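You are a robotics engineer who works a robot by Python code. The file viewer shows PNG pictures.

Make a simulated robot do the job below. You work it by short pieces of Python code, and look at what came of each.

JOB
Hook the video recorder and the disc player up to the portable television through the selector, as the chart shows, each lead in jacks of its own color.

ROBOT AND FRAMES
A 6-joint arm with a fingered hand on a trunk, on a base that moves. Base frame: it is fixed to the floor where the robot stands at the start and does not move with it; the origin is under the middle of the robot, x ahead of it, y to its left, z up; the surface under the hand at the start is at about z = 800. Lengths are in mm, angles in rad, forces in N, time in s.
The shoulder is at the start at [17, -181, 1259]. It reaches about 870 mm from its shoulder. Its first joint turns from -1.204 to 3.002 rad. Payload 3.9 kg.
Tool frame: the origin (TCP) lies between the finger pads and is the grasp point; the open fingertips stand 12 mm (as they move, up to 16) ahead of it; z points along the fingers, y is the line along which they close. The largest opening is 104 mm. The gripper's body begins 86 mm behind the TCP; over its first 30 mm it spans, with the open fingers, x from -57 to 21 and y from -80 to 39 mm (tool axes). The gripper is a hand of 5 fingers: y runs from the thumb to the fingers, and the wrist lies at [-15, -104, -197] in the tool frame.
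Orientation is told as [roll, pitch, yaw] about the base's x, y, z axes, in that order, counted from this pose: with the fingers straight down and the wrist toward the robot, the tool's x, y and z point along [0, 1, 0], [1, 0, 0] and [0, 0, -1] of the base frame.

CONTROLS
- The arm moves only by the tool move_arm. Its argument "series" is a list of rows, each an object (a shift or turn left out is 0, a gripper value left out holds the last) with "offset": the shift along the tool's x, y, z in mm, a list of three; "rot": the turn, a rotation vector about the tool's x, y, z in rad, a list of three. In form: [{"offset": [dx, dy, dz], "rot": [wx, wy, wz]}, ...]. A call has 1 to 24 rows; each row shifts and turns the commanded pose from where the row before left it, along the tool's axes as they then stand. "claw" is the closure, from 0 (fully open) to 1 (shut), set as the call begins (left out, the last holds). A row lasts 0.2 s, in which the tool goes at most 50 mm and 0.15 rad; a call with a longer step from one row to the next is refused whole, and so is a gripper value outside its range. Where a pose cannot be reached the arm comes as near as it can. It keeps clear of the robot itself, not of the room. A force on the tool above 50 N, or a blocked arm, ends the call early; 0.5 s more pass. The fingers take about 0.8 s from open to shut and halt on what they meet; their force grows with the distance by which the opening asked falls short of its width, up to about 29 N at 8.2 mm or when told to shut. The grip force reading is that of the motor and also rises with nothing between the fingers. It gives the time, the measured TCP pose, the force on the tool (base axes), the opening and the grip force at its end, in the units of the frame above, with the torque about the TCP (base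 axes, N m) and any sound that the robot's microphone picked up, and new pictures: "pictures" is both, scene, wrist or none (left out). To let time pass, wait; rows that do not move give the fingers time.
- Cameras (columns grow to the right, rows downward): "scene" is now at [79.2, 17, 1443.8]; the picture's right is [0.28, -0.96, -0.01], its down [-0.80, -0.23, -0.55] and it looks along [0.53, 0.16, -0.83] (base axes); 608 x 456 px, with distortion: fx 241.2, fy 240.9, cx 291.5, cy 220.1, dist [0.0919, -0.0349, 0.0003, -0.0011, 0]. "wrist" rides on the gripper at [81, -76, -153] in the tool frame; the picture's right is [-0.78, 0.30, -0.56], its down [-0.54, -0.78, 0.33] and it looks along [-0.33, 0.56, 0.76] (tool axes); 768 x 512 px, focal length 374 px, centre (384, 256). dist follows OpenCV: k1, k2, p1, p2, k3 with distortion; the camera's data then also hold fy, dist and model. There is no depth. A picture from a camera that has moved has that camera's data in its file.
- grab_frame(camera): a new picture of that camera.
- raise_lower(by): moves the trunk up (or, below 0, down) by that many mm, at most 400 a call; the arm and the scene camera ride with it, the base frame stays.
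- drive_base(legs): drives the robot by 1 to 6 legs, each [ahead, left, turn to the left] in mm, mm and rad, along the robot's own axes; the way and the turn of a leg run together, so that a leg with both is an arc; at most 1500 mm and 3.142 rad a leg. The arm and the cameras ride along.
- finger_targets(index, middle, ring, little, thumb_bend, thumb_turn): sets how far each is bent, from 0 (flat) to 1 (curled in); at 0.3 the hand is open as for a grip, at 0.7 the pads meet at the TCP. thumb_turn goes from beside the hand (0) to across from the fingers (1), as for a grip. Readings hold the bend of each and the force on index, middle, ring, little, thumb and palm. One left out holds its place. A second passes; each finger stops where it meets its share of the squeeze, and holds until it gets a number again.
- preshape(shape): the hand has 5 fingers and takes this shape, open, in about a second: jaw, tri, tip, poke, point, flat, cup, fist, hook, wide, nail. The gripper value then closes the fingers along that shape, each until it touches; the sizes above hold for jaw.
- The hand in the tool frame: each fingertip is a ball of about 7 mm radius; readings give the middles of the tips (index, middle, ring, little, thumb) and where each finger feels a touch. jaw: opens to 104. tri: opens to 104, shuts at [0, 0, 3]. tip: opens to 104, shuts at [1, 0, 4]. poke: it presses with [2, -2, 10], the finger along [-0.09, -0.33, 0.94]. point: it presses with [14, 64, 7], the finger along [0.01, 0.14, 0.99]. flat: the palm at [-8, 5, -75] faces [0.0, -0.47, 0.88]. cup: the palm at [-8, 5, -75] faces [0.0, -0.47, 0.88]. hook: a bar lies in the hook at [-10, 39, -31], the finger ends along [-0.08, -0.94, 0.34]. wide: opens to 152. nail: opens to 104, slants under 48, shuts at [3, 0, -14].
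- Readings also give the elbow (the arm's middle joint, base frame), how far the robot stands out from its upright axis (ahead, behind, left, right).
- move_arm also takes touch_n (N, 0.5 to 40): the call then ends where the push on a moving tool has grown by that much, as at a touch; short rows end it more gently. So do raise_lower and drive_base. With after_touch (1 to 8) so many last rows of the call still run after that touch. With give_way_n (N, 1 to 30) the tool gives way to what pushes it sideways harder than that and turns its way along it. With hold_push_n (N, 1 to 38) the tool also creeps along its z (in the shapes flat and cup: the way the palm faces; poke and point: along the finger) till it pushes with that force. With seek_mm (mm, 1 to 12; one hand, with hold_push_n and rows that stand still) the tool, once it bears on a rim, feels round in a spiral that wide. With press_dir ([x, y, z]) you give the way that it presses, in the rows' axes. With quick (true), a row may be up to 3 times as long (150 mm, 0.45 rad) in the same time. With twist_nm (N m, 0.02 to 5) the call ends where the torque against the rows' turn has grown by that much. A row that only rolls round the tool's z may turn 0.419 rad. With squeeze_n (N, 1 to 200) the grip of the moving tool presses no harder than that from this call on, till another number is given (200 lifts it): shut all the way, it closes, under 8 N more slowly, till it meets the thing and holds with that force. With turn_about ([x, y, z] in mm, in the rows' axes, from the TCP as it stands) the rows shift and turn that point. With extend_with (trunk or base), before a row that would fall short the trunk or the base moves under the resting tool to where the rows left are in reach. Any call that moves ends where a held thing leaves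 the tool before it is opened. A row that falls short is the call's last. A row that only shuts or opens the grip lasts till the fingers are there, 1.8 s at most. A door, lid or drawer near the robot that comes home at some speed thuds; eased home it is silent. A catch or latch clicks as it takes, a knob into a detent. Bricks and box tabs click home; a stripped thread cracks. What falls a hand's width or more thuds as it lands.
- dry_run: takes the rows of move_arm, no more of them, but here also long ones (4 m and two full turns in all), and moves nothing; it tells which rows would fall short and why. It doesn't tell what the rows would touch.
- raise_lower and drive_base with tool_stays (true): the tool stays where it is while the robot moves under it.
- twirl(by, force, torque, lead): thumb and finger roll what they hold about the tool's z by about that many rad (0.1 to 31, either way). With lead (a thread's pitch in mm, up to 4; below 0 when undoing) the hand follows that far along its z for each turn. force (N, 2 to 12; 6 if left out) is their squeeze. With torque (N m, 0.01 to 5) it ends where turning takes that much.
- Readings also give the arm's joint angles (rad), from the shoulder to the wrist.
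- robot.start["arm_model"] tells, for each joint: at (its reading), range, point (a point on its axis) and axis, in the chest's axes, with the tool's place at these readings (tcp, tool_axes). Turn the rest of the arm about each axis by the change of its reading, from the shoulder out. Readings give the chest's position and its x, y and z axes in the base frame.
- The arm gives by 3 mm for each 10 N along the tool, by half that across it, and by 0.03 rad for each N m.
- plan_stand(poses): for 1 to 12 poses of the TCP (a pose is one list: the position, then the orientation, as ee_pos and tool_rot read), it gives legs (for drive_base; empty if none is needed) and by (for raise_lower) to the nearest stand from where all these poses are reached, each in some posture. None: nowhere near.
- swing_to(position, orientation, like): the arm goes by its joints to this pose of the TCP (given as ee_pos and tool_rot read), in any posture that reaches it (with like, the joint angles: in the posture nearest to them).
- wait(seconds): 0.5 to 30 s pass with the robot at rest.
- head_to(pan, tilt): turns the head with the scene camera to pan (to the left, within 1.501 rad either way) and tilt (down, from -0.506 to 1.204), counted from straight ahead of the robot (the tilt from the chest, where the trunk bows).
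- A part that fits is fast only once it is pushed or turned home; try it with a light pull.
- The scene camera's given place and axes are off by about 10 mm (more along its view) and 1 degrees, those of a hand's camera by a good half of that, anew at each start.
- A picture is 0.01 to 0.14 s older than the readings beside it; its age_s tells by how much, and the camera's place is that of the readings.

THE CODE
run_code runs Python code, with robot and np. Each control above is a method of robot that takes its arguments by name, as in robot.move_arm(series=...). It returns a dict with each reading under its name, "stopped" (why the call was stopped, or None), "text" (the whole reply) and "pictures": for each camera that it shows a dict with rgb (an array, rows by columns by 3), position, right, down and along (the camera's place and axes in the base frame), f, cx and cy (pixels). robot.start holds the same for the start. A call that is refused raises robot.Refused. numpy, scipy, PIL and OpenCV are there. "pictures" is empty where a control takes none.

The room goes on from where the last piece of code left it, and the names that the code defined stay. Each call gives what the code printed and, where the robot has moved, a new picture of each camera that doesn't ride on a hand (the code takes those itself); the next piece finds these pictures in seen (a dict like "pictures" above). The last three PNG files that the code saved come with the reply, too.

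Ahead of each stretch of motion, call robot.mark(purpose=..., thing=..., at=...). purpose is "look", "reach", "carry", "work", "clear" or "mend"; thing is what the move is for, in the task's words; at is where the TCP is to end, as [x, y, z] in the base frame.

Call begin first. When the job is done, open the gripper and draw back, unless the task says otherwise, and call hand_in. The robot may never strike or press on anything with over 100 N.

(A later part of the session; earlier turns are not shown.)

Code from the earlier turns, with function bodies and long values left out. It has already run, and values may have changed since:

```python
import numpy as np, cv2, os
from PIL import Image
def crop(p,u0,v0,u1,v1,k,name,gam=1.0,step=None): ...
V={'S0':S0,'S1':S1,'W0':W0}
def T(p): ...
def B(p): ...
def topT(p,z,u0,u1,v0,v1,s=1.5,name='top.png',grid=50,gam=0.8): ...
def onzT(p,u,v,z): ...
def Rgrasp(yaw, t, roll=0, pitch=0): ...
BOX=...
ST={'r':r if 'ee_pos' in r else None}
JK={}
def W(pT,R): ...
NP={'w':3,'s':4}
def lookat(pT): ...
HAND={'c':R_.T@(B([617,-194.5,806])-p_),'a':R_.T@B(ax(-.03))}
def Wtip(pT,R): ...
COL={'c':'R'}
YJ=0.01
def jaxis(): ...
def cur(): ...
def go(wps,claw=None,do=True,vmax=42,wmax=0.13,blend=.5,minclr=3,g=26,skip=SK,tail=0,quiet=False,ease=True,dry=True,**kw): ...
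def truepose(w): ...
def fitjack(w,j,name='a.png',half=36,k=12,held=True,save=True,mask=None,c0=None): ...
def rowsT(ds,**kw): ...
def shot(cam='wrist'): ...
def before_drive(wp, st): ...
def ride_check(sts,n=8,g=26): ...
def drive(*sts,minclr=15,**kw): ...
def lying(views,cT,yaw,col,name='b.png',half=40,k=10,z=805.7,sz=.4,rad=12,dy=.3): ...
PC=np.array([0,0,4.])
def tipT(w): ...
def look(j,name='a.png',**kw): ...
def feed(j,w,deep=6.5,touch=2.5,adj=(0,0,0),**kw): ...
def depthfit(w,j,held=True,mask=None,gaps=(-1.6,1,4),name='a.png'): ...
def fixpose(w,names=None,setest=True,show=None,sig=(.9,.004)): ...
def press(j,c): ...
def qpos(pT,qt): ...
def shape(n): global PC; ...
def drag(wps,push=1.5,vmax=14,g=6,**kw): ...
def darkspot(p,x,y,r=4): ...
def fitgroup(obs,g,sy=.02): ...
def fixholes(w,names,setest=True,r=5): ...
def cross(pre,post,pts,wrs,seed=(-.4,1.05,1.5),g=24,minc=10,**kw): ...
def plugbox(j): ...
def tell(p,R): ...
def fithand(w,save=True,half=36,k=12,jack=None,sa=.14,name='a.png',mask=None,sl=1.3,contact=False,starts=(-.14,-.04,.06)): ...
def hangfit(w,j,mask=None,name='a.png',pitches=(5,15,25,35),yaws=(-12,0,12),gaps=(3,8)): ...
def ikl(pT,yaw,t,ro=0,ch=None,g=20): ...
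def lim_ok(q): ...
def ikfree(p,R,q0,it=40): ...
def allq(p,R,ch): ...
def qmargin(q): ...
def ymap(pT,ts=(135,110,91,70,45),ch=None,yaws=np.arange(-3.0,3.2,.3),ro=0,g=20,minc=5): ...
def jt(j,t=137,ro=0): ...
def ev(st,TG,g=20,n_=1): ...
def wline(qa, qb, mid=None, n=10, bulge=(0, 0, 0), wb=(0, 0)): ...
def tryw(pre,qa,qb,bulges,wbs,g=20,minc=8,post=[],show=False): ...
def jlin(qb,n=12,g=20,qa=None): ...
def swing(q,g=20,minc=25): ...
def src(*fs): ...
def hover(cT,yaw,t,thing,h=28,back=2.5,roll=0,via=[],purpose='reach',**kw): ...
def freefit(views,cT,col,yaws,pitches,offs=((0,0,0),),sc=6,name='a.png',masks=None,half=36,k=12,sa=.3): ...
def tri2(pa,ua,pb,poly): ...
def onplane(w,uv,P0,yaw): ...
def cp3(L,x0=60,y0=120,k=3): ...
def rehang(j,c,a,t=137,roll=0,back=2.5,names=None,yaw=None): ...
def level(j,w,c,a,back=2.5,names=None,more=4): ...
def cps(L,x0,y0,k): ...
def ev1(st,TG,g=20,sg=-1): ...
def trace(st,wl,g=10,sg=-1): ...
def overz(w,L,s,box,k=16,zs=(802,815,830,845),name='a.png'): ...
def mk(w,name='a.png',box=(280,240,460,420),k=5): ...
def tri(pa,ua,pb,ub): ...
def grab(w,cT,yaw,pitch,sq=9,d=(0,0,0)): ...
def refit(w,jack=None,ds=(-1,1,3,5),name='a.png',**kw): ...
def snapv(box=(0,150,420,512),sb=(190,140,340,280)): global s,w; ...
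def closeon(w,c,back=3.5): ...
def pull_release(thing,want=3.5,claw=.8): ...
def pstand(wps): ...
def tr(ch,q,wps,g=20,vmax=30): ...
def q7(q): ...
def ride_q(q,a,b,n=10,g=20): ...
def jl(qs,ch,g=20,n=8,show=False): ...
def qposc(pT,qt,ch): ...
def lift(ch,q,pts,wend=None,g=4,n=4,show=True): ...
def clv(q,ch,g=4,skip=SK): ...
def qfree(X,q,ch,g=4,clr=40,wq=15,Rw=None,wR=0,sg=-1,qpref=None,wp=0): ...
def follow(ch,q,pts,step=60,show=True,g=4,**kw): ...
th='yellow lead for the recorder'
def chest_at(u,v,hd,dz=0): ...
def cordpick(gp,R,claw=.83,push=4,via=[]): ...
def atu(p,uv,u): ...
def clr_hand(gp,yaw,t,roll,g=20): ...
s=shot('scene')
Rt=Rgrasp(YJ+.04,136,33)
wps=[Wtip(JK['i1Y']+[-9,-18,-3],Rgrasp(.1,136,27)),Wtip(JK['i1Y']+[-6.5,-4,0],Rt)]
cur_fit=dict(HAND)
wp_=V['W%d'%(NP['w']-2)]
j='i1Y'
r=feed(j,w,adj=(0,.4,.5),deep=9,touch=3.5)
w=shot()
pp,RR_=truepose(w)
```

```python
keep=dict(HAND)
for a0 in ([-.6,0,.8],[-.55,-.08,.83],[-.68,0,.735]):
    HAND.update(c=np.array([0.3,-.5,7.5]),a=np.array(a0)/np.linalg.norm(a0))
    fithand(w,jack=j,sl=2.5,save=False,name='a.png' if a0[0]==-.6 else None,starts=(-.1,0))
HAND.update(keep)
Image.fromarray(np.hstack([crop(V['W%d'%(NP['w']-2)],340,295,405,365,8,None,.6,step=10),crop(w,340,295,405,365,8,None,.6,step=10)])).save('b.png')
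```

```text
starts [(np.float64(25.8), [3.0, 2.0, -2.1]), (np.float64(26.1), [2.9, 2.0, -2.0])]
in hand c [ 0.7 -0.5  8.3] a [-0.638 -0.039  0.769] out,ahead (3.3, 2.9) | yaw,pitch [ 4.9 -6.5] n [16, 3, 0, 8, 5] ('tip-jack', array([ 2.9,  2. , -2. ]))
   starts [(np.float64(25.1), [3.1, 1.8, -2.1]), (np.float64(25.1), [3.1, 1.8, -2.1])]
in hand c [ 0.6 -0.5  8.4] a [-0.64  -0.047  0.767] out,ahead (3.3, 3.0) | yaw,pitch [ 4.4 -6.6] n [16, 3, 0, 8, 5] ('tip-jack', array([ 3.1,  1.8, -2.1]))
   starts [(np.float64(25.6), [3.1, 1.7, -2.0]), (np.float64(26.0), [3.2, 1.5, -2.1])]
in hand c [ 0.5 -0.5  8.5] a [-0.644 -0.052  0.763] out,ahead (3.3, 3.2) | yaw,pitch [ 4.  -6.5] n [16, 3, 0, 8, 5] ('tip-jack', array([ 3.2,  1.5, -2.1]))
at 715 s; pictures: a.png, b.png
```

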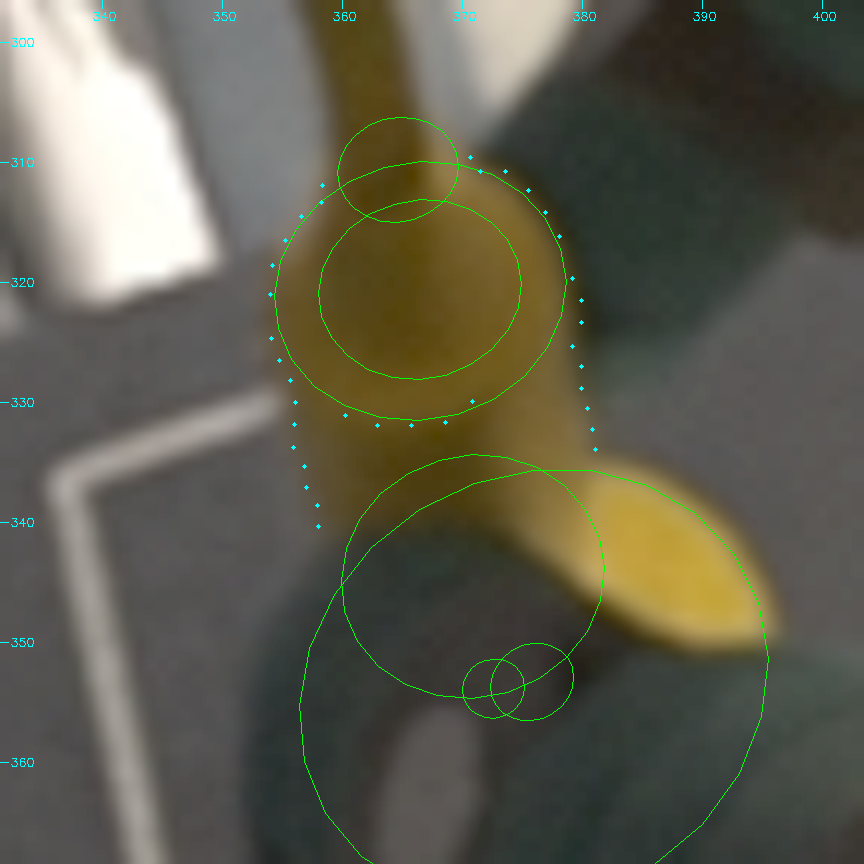

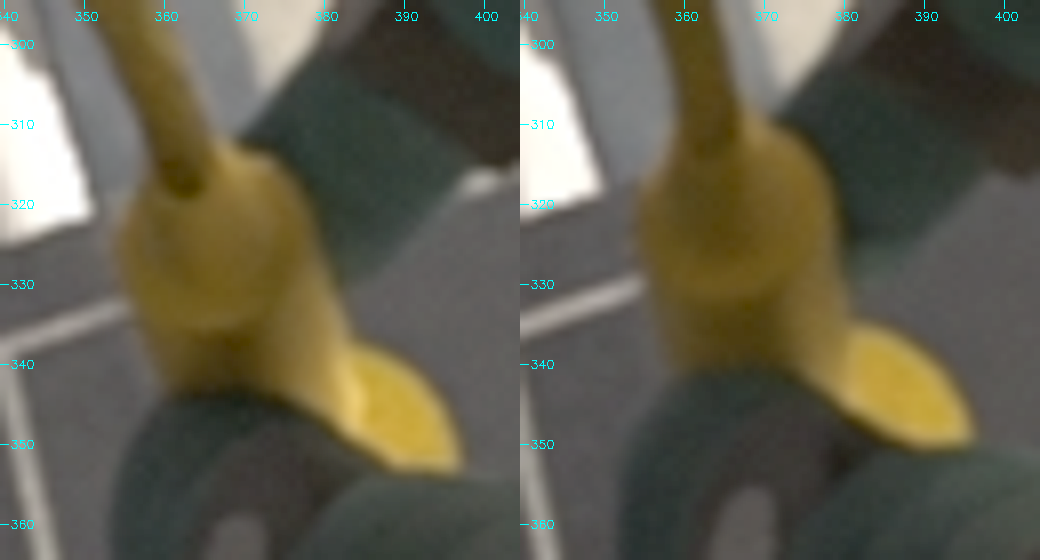

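```python
r=rowsT([[0,.3,-1.1],[0,.3,-1.1],[1.5,0,0],[1.5,0,0]],touch_n=2)
w=shot();fixpose(w);pp,RR_=truepose(w);print('d',(JK[j]-T(pp+RR_@PC)).round(1))
fithand(w,jack=j,sl=2.5,save=False,starts=(-.1,0))
Image.fromarray(np.hstack([crop(V['W%d'%(NP['w']-2)],340,295,405,365,8,None,.6,step=10),crop(w,340,295,405,365,8,None,.6,step=10)])).save('b.png')
```

```text
t 716.6 | pinch [649.6 -61.5 843.4] F [ 0.8  0.1 -0.5] gap 6.4 grip 9.0 ff [8.3, 0.0, 0.0, 0.0, 8.3, 0.1] q [ 0.39  0.43  1.24  1.72 -0.88 -2.  ]
   >> touch: [[2.1, 4.9, 4.9], -, -, -, [0.5, -6.6, 4.6]]
   >> stops so far: 1
   >> stopped in row 4: the force on the tool changed by as much as was asked; the commanded pose now lies on the row's line, as far along as the tool got
fixpose {'i1Y': 4, 'i1W': 9, 'i1R': 21} med 0.54 tcp shift [0.3 0.2 0.3] vs est [0.3 0.2 0.3]
d [22.6  2.9 -1.7]
   starts [(np.float64(25.2), [4.3, -2.2, 2.1]), (np.float64(25.6), [4.3, -2.7, 2.6])]
in hand c [ 0.3 -0.8  6.9] a [-0.813  0.01   0.583] out,ahead (2.6, 1.4) | yaw,pitch [-1.   7.3] n [14, 4, 0, 8, 5] ('tip-jack', array([ 4.3, -2.7,  2.6]))
at 717 s; pictures: scene, a.png, b.png
```

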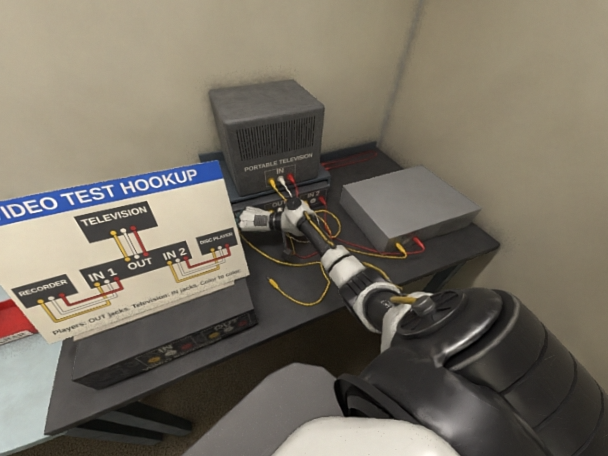

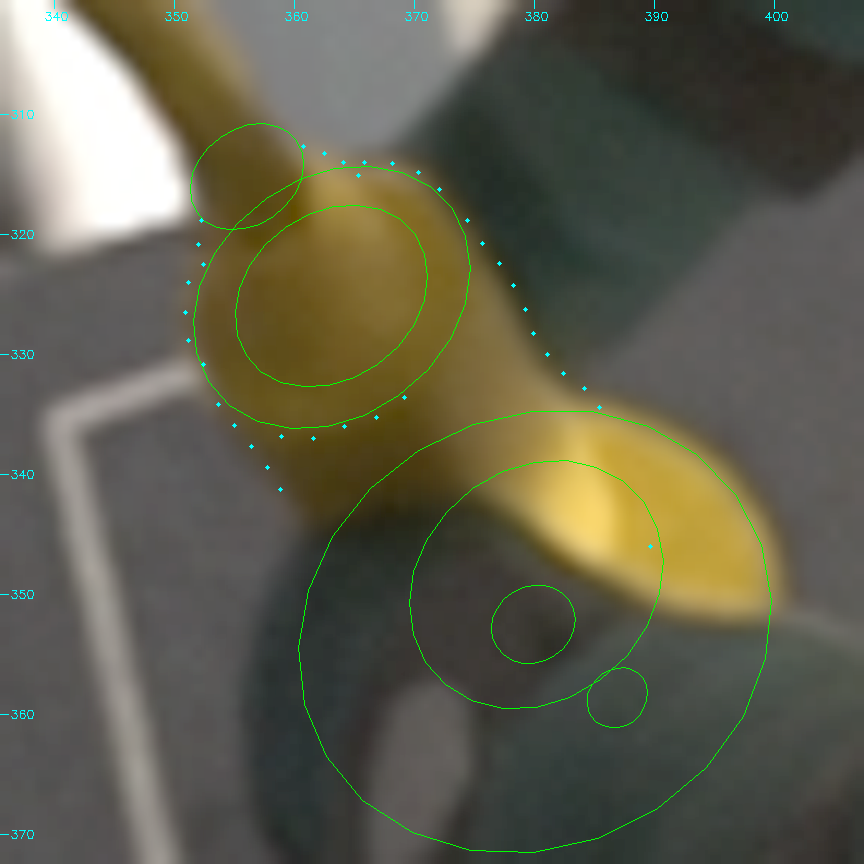

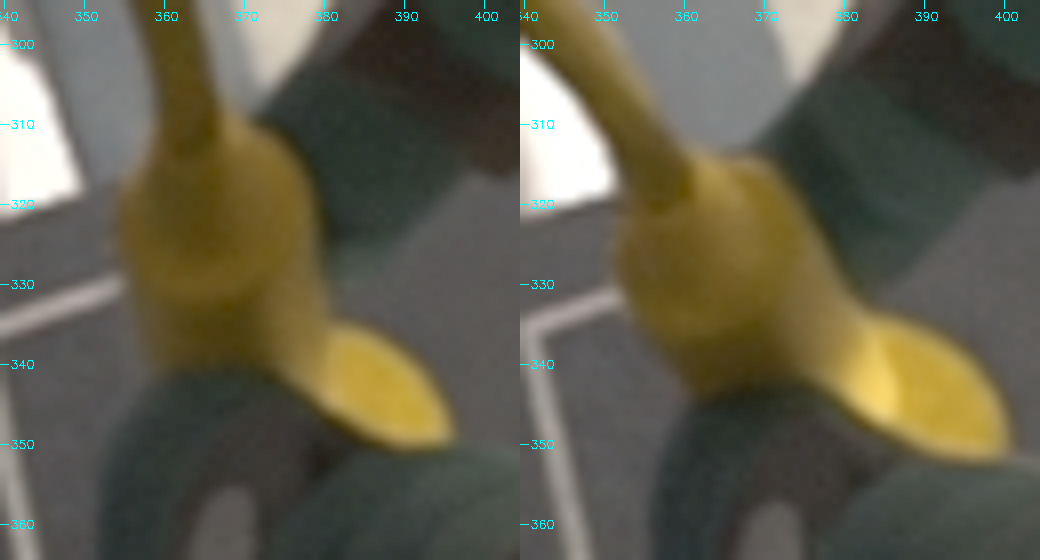

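```python
HAND.update(c=np.array([0,-.8,7.5]),a=np.array([-.75,.05,.66]));COL.update(c='Y',ring=True)
c,a=depthfit(w,j,held=True,gaps=(2,4,6,9))
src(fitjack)
```

```text
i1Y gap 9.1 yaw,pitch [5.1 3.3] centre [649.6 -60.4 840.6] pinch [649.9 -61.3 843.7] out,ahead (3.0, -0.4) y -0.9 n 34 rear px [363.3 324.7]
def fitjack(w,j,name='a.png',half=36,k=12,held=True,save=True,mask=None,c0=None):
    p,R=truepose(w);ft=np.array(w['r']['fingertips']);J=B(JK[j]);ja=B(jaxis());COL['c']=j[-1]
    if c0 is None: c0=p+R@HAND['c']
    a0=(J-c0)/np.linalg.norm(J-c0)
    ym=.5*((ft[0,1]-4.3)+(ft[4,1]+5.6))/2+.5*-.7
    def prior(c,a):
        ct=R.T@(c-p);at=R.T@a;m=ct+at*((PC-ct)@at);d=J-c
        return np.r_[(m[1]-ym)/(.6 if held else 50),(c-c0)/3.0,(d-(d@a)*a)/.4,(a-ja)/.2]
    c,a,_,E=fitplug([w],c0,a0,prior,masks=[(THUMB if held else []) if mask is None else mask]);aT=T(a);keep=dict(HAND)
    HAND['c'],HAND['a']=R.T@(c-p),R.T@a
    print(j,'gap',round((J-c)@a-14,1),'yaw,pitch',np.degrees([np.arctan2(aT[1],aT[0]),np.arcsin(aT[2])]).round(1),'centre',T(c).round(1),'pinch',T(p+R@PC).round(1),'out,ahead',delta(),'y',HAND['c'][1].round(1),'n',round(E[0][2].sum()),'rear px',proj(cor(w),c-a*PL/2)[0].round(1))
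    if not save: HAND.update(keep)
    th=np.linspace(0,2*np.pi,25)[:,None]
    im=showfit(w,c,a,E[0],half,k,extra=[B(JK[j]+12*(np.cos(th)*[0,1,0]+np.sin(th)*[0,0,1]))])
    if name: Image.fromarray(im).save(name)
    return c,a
at 717 s; pictures: a.png
```

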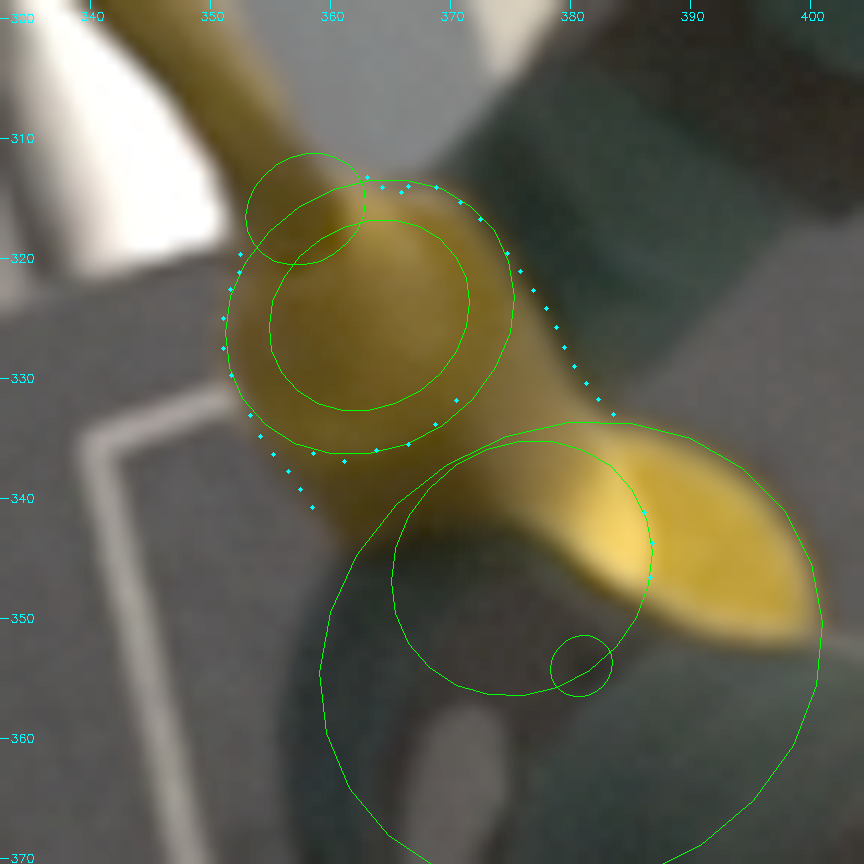

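```python
r=rowsT([[1.2,.9,.5],[1.5,.7,.3],[1.5,0,0],[1.3,0,0]],touch_n=4)
w=shot();fixpose(w);pp,RR_=truepose(w);print('d',(JK[j]-T(pp+RR_@PC)).round(1))
c,a=depthfit(w,j,held=True,gaps=(1,3,5,8))
```

```text
t 717.9 | pinch [651.2 -60.  844. ] F [-3.7 -0.7  1.3] gap 7.3 grip 7.9 ff [6.0, 0.1, 0.1, 0.1, 6.3, 0.0] q [ 0.4   0.43  1.22  1.72 -0.89 -2.  ]
   >> touch: [[1.4, 6.1, 5.1], -, -, -, [1.4, -5.9, 4.0]]
   >> stops so far: 1
fixpose {'i1Y': 3, 'i1W': 9, 'i1R': 20} med 0.75 tcp shift [0.4 0.2 0.8] vs est [-3.7 -0.1  0.4]
d [20.9  1.5 -2.9]
i1Y gap 5.9 yaw,pitch [-3.   1.6] centre [652.6 -57.4 841.5] pinch [651.6 -59.9 844.8] out,ahead (4.1, 0.8) y 0.1 n 35 rear px [362.5 319.6]
at 718 s; pictures: scene, a.png
```

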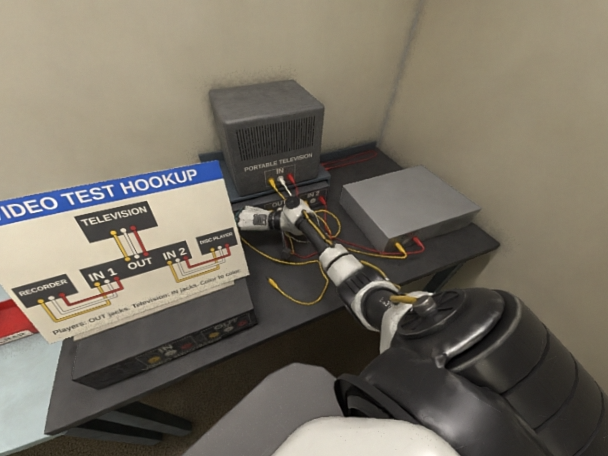

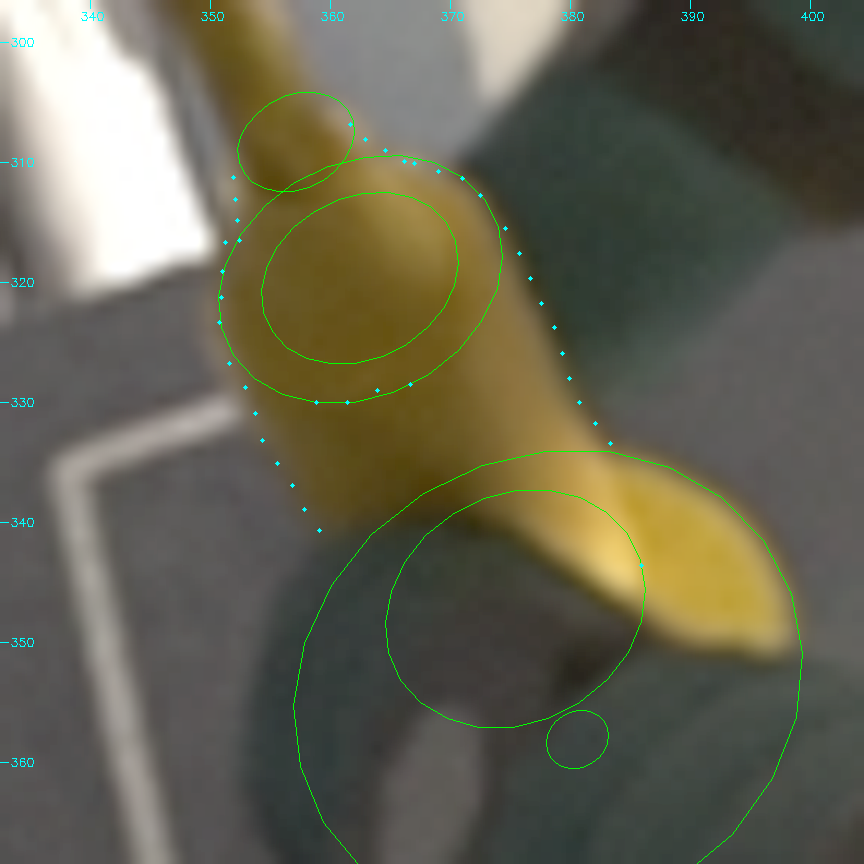

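```python
r=rowsT([[1.3,-.4,-.2],[1.3,-.3,-.1],[0,0,0],[0,0,0]],claw=1.0,squeeze_n=11)
print(r.get('mean force') and T(r['mean force']).round(1))
w=shot();fixpose(w,setest=False);pp,RR_=truepose(w);print('d',(JK[j]-T(pp+RR_@PC)).round(1))
c,a=depthfit(w,j,held=True,gaps=(1,3,5,8))
```

```text
t 719.1 | pinch [653.8 -59.8 843.4] F [-4.3 -0.2  1.1] gap 5.6 grip 11.2 ff [10.7, 0.0, 0.0, 0.0, 9.5, 0.0] q [ 0.41  0.43  1.2   1.73 -0.9  -2.01]
   >> touch: [[2.8, 5.1, 6.4], -, -, -, [3.1, -6.3, 4.0]]
   >> stops so far: 1
[-4.5 -0.2  1. ]
fixpose {'i1Y': 4, 'i1W': 9, 'i1R': 21} med 0.72 tcp shift [0.3 0.4 0.3] vs est [-2.3  0.9 -0.2]
d [18.4  1.  -1.7]
i1Y gap 3.6 yaw,pitch [-1.2  5.3] centre [655.  -57.9 840.3] pinch [654.1 -59.4 843.7] out,ahead (3.7, 0.6) y -0.7 n 34 rear px [359.2 320.7]
at 719 s; pictures: scene, a.png
```

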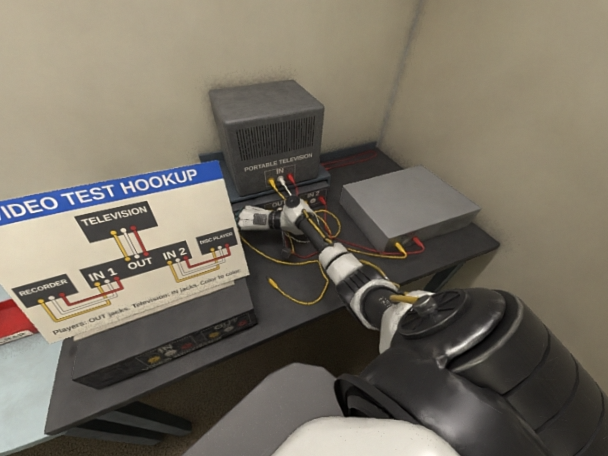

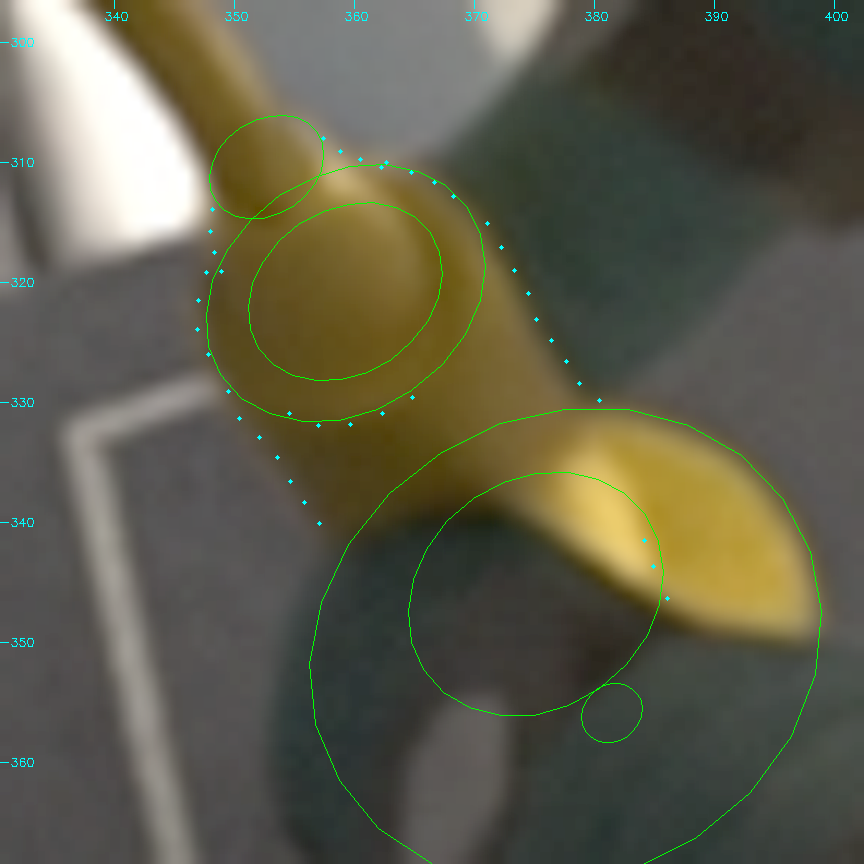

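```python
r=rowsT([[2,-.3,.8],[2,-.2,.5],[0,0,0],[0,0,0]])
print(r.get('mean force') and T(r['mean force']).round(1))
w=shot();fixpose(w,setest=False);pp,RR_=truepose(w);print('d',(JK[j]-T(pp+RR_@PC)).round(1))
c,a=depthfit(w,j,held=True,gaps=(-1,1,3,5))
```

```text
t 720.0 | pinch [656.9 -59.8 845.6] F [-7.3  0.9  1.5] gap 5.6 grip 11.5 ff [11.1, 0.1, 0.0, 0.0, 10.0, 0.1] q [ 0.43  0.42  1.18  1.73 -0.9  -2.01]
   >> touch: [[3.2, 5.0, 5.7], -, -, -, [3.1, -6.1, 4.3]]
   >> stops so far: 1
[-7.4  0.3  0.6]
fixpose {'i1Y': 3, 'i1W': 9, 'i1R': 21} med 0.74 tcp shift [ 0.4 -0.3  0.5] vs est [-3.1  0.6  0.9]
d [15.2  1.8 -4.1]
i1Y gap 0.9 yaw,pitch [-2.5  2.6] centre [657.7 -57.6 841.6] pinch [657.3 -60.1 846.1] out,ahead (5.2, 0.0) y -0.4 n 35 rear px [359.3 319.3]
at 720 s; pictures: scene, a.png
```

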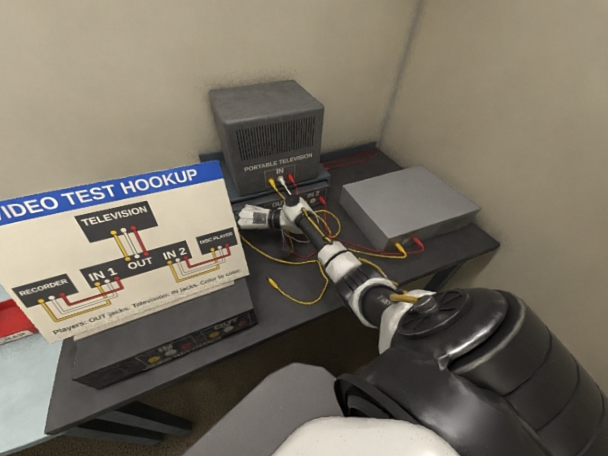

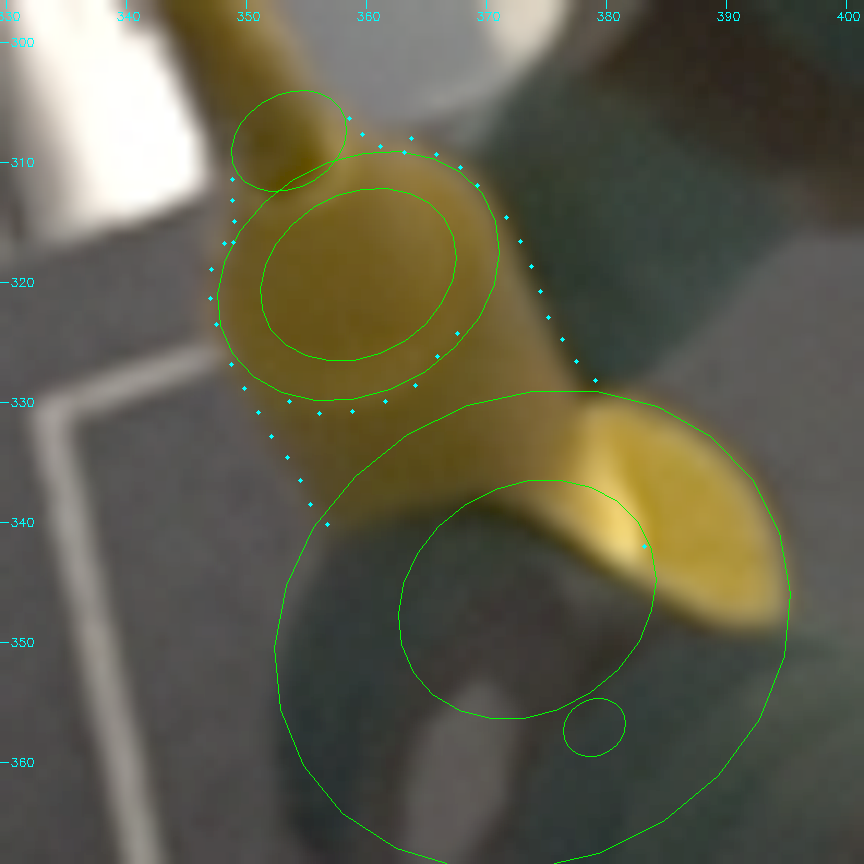

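```python
r=rowsT([[2,0,-.2],[2,0,0],[0,0,0],[0,0,0]])
print(r.get('mean force') and T(r['mean force']).round(1))
w=shot();fixpose(w,setest=False);pp,RR_=truepose(w);print('d',(JK[j]-T(pp+RR_@PC)).round(1))
c,a=depthfit(w,j,held=True,gaps=(-1.6,0,2))
```

```text
t 720.9 | pinch [658.6 -60.8 845.7] F [-9.9  0.1  1.2] gap 5.5 grip 10.9 ff [12.2, 0.0, 0.0, 0.1, 10.8, 0.0] q [ 0.44  0.42  1.16  1.73 -0.91 -2.02]
   >> touch: [[3.2, 6.2, 6.0], -, -, -, [3.5, -6.5, 4.4]]
   >> stops so far: 1
[-9.9  0.8  2.1]
fixpose {'i1Y': 4, 'i1W': 8, 'i1R': 21} med 0.73 tcp shift [ 0.6 -0.7  1. ] vs est [-5.2 -0.8  1.7]
d [13.3  3.1 -4.8]
i1Y gap 0.8 yaw,pitch [-2.4  2. ] centre [657.7 -57.9 841.5] pinch [659.2 -61.5 846.7] out,ahead (6.2, -1.9) y 0.2 n 36 rear px [358.6 316.9]
at 721 s; pictures: scene, a.png
```

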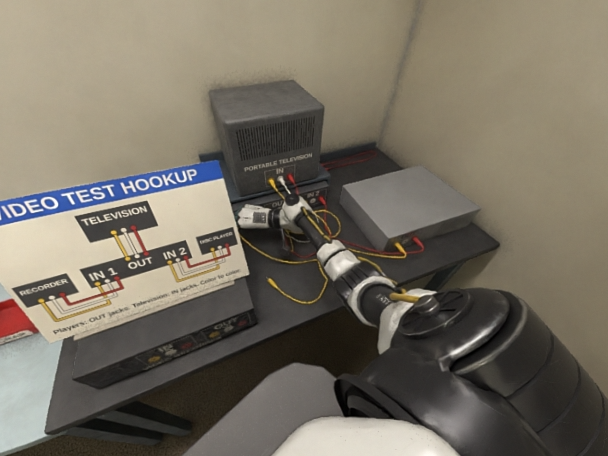

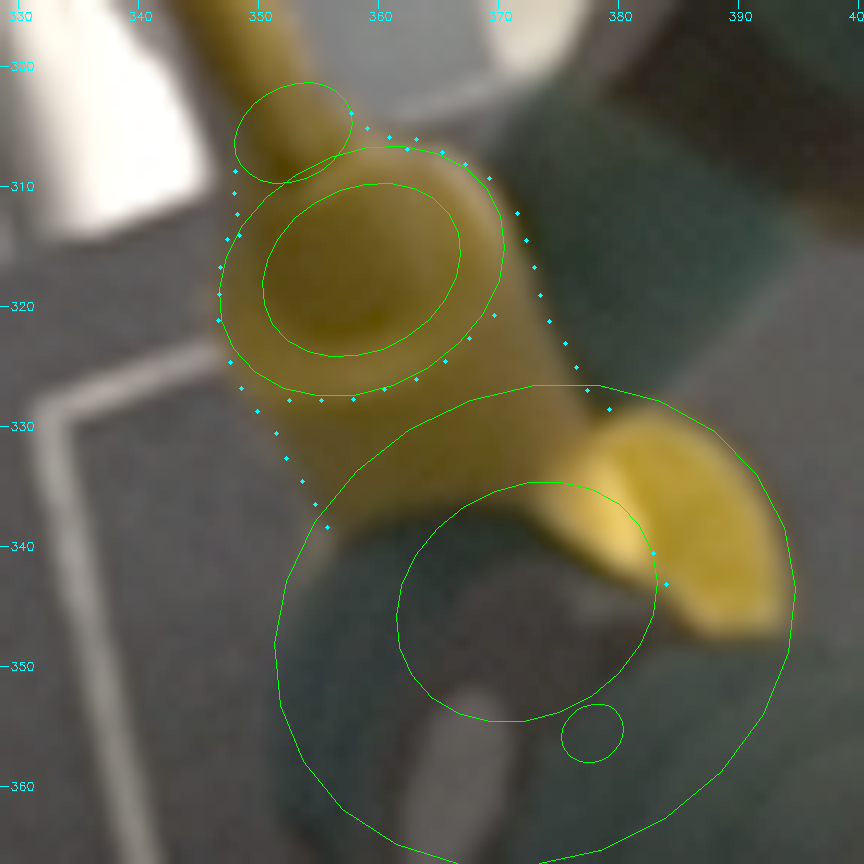

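```python
r=rowsT([[-2.6,0,0],[-2.4,0,0]])
w,c,a=rehang(j,c,a,t=136,roll=33,back=4.5,yaw=YJ+.03)
```

```text
t 721.6 | pinch [658.1 -60.4 846.3] F [-4.5  1.   1.4] gap 5.1 grip 11.4 ff [11.3, 0.0, 0.0, 0.0, 10.0, 0.0] q [ 0.43  0.42  1.18  1.73 -0.9  -2.02]
   >> touch: [[2.4, 5.9, 6.2], -, -, -, [3.6, -6.1, 3.7]]
   >> stops so far: 1
t 724.3 | pinch [653.1 -57.8 839.8] F [ 0.5 -0.9  0.3] gap 21.3 grip 0.0 ff [0.1, 0.0, 0.1, 0.0, 0.1, 0.1] q [ 0.39  0.42  1.23  1.69 -0.87 -1.98]
   >> stops so far: 1
fixpose {'i1Y': 8, 'i1W': 7, 'i1R': 20} med 0.73 tcp shift [0.2 0.2 0.8] vs est [ 0.1  0.1 -0.2]
33.4 gap 1.5 yaw,pitch [-4.9  1.7] [657.  -56.9 841.8]
33.3 gap 1.8 yaw,pitch [-4.7  1.7] [656.7 -57.1 841.8]
29.9 gap 2.4 yaw,pitch [0.1 0.4] [656.1 -58.3 842. ]
29.9 gap 1.9 yaw,pitch [-0.3  0.6] [656.6 -58.1 841.9]
at 724 s; pictures: scene, a.png
```

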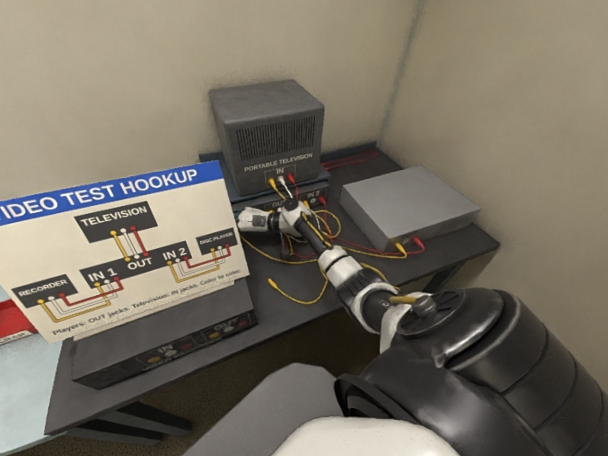

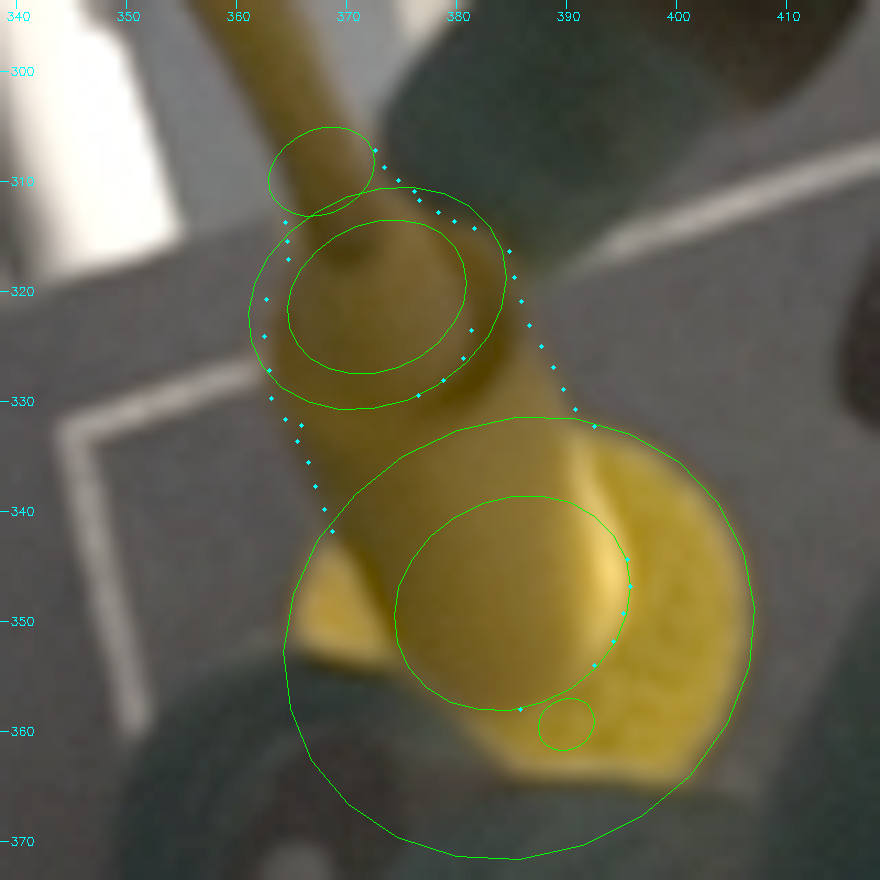

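```python
c=B([656.4,-58.2,841.4])
closeon(w,c,back=4)
snap=press(j,B([656.4,-58.2,842])-B(1*jaxis()))
w=shot();fixpose(w,setest=False);c,a=depthfit(w,j,held=True,gaps=(-1.6,0,2))
```

```text
t 725.0 | pinch [650.9 -58.  844. ] F [-0.3  0.3 -0.6] gap 18.2 grip 9.8 ff [0.9, 0.0, 0.0, 0.0, 0.7, 0.0] q [ 0.39  0.42  1.25  1.69 -0.87 -1.97]
   >> touch: [[0.9, 5.7, 2.6], -, -, -, [1.5, -6.1, 1.9]]
   >> stops so far: 1
t 726.0 | pinch [650.4 -58.  844.1] F [-0.1  0.7  0. ] gap 13.0 grip 9.1 ff [7.0, 0.1, 0.1, 0.0, 6.9, 0.0] q [ 0.39  0.42  1.25  1.69 -0.86 -1.97]
   >> touch: [[0.7, 5.8, 3.4], -, -, -, [0.8, -5.8, 2.8]]
   >> stops so far: 1
t 726.9 | pinch [654.1 -57.  843. ] F [-10.7  -0.3   2.6] gap 11.4 grip 12.6 ff [11.5, 0.1, 0.0, 0.0, 11.2, 0.1] q [ 0.41  0.41  1.21  1.7  -0.88 -2.  ]
   >> touch: [[1.6, 5.8, 2.5], -, -, -, [1.7, -6.4, 2.0]]
   >> stops so far: 1
t 727.7 | pinch [657.4 -57.5 843. ] F [-8.4 -1.5  1. ] gap 11.3 grip 12.7 ff [11.2, 0.0, 0.0, 0.0, 10.8, 0.1] q [ 0.42  0.41  1.2   1.69 -0.88 -2.  ]
   >> touch: [[3.3, 5.8, 3.5], -, -, -, [3.2, -5.9, 2.5]]
   >> heard: snap
   >> stops so far: 1
SNAP 8.4
fixpose {'i1Y': 4, 'i1W': 9, 'i1R': 19} med 0.51 tcp shift [-0.   1.   0.1] vs est [-4.5  0.9 -1. ]
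i1Y gap -3.3 yaw,pitch [-6.6  2.2] centre [661.9 -57.  841.6] pinch [657.4 -56.5 843.1] out,ahead (1.4, 4.5) y -1.3 n 28 rear px [366.6 322.3]
at 728 s; pictures: scene, a.png
```

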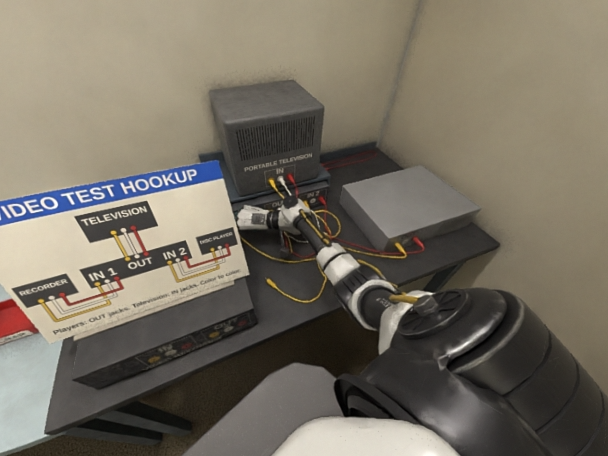

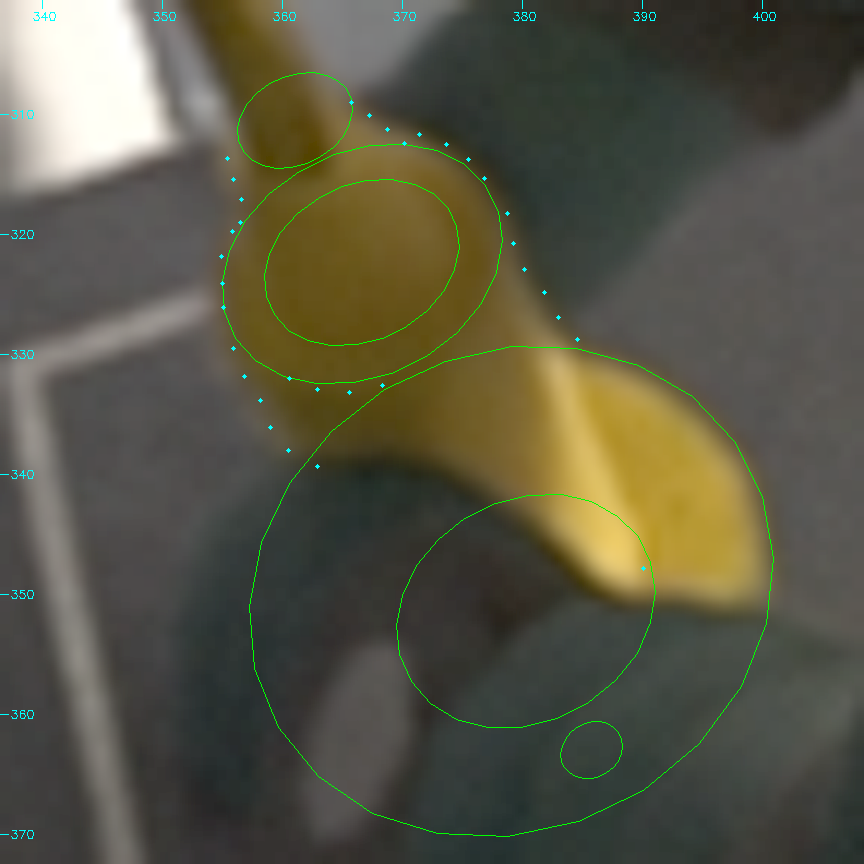

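```python
r=pull_release(th+', selector IN 1',claw=.8);plugbox(j)
print(BOX['p_i1Y'],ST['r']['robot x, y, heading'])
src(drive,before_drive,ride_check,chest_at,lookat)
```

```text
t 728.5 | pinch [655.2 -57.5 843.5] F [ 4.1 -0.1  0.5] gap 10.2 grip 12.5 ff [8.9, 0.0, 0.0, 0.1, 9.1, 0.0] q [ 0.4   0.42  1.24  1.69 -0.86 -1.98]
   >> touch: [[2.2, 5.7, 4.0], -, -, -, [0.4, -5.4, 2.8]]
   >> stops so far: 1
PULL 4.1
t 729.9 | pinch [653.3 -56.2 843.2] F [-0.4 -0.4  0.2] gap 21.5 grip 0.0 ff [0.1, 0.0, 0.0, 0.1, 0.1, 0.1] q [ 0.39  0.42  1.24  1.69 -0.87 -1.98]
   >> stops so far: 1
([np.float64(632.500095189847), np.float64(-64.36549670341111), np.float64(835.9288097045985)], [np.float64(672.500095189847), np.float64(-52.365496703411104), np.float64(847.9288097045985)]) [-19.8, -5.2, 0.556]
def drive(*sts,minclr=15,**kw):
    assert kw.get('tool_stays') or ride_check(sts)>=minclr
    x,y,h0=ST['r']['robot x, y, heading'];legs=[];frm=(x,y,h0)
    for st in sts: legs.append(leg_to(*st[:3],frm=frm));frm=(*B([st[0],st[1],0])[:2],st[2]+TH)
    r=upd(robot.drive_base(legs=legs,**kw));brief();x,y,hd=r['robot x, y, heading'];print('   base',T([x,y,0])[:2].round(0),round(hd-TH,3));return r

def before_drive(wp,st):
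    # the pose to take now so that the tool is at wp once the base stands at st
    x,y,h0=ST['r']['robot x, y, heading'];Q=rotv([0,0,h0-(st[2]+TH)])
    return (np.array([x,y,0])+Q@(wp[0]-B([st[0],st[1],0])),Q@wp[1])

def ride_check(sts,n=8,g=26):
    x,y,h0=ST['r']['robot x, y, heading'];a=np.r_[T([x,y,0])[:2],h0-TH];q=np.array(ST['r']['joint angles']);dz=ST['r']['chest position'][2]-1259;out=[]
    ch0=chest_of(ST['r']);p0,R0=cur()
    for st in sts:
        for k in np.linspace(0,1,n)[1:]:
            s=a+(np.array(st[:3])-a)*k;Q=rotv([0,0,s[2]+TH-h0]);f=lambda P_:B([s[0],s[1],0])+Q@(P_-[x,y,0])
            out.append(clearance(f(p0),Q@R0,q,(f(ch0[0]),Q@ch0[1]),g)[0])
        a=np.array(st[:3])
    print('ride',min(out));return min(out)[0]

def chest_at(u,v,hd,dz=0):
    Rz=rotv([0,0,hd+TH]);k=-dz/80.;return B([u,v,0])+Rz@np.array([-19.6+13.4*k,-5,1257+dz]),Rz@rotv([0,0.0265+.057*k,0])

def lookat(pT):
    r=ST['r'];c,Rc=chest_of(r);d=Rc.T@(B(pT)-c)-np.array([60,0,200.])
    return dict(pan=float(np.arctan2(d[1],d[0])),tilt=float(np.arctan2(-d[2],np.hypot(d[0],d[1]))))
at 730 s; pictures: scene
```

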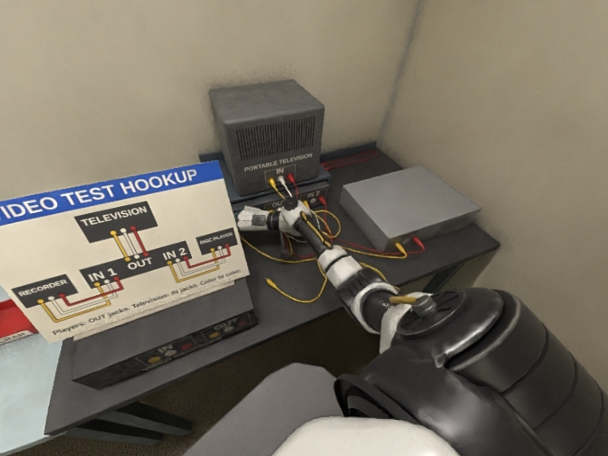

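```python
wps=[W([646,-68,860],Rgrasp(YJ+.04,136,31)),W([618,-105,880],Rgrasp(.08,138,20)),W([545,-140,895],Rgrasp(.2,142,3))]
r=go(wps,g=21,vmax=30)
snapv((0,0,768,512),(220,180,380,330))
_=topT(s,806,240,720,-420,100,2,'b.png')
```

```text
rows 7 ik err 0.0 jump 0.14 q end [ 0.09  0.72  0.    1.91  1.28 -1.1  -1.49] [(8.0, 'idx', 'rec', 0), (17.0, 'thb', 'p_i1Y', 0), (18.0, 'curl', 'sel', 0), (71.0, 'thb', 'p_oY', 3)]
t 732.5 | pinch [ 542.3 -139.5  895.1] F [ 0.1  0.7 -0.1] gap 22.3 grip 0.1 ff [0.0, 0.1, 0.1, 0.0, 0.1, 0.0] q [ 0.08  0.72  1.93  1.27 -1.1  -1.47]
   >> stops so far: 1
   miss [-2.7  0.5  0.2]
at 733 s; pictures: scene, a.png, b.png
```

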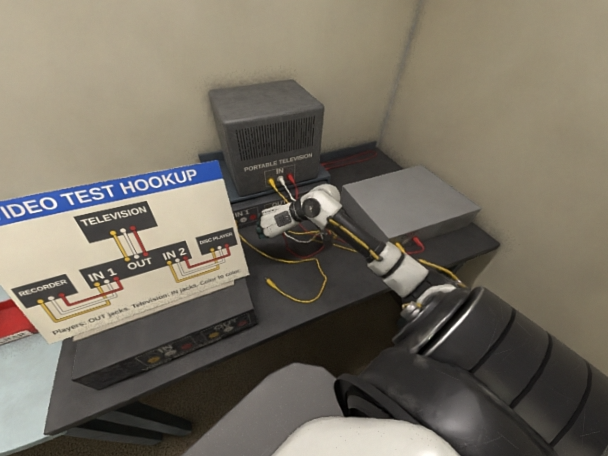

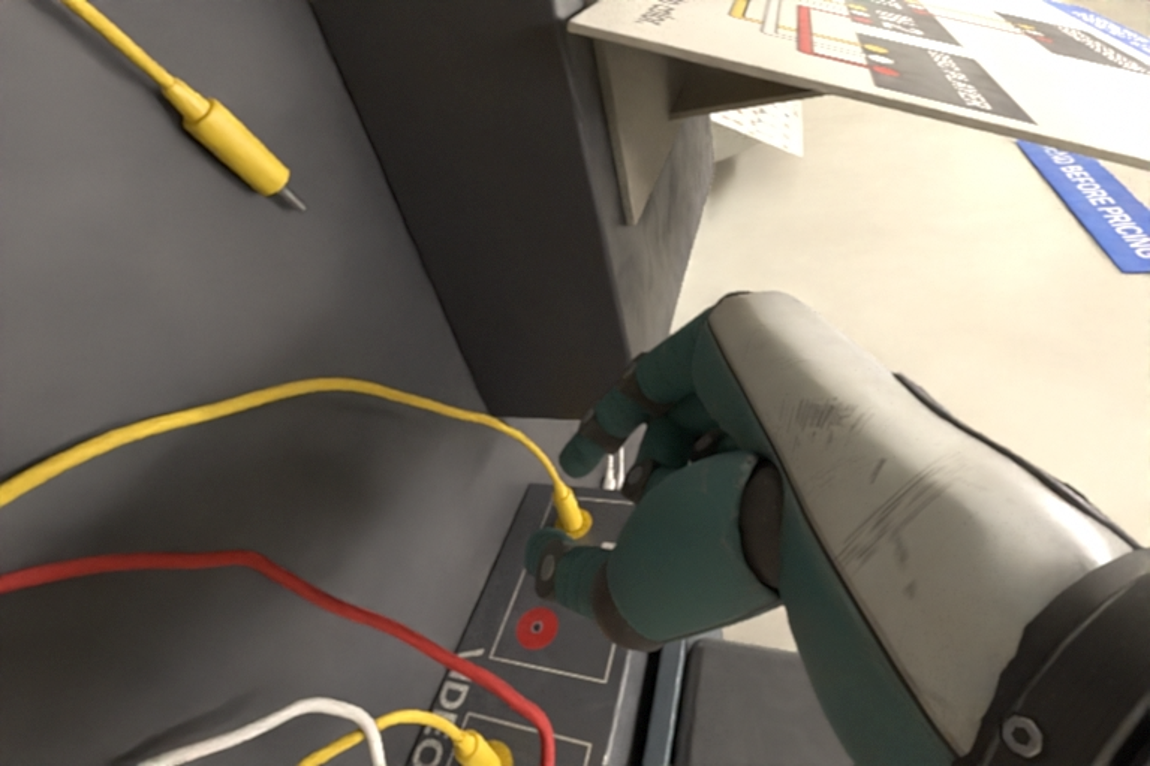

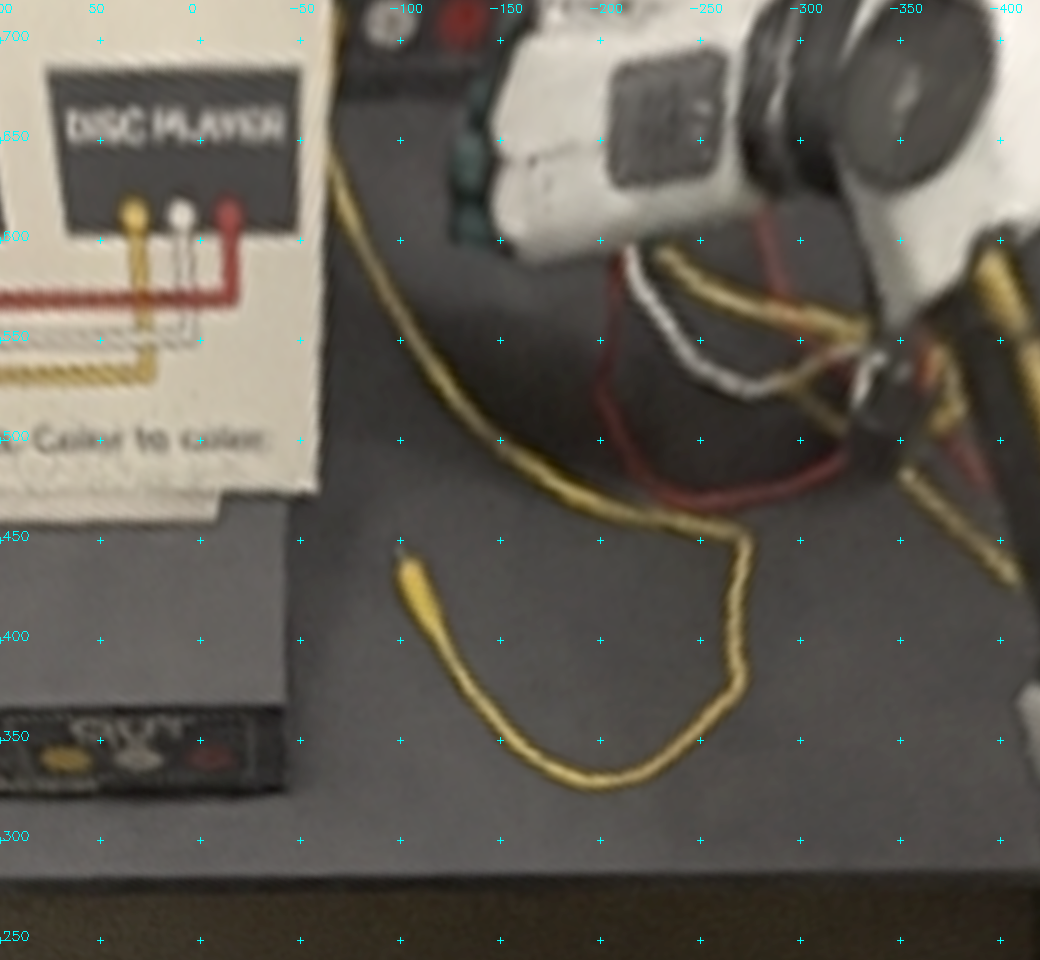

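```python
cS,yS=lying([w],onzT(w,235/1.497,145/1.497,806),.4,'Y',name=None)
for st in [(-250,0,.6),(-250,60,.5),(-250,100,.4),(-220,0,.7),(-220,80,.6),(-200,120,.5),(-280,60,.45),(-200,0,.9),(-250,150,.3),(-170,60,.8)]:
    print(st,trace(st,[([421,-111,835],.4,134),([421,-111,807],.4,133),([330,-110,830],.2,135),([285,-40,845],.1,137),([292,62,845],0.01,137),([313,62,842],0.01,137)]))
```

```text
lying [ 423.3 -109.5  805.9] yaw 0.431 pitch 0.014 n [53]
(-250, 0, 0.6) m0.15 J6 0.33 jump 0.30 (11.0, 'curl', 'rec')
(-250, 60, 0.5) m0.25 J6 0.37 jump 0.27 (11.0, 'curl', 'rec')
(-250, 100, 0.4) m0.27 J6 0.56 jump 0.17 (11.0, 'curl', 'rec')
(-220, 0, 0.7) fails at [ 366. -110.  821.]
(-220, 80, 0.6) fails at [ 366. -110.  821.]
(-200, 120, 0.5) fails at [ 348. -107.  826.]
(-280, 60, 0.45) m0.22 J6 0.66 jump 0.17 (11.0, 'curl', 'rec')
(-200, 0, 0.9) start none
(-250, 150, 0.3) m0.32 J6 0.72 jump 0.22 (11.0, 'curl', 'rec')
(-170, 60, 0.8) start none
at 733 s; pictures: none, as the robot has not moved
```

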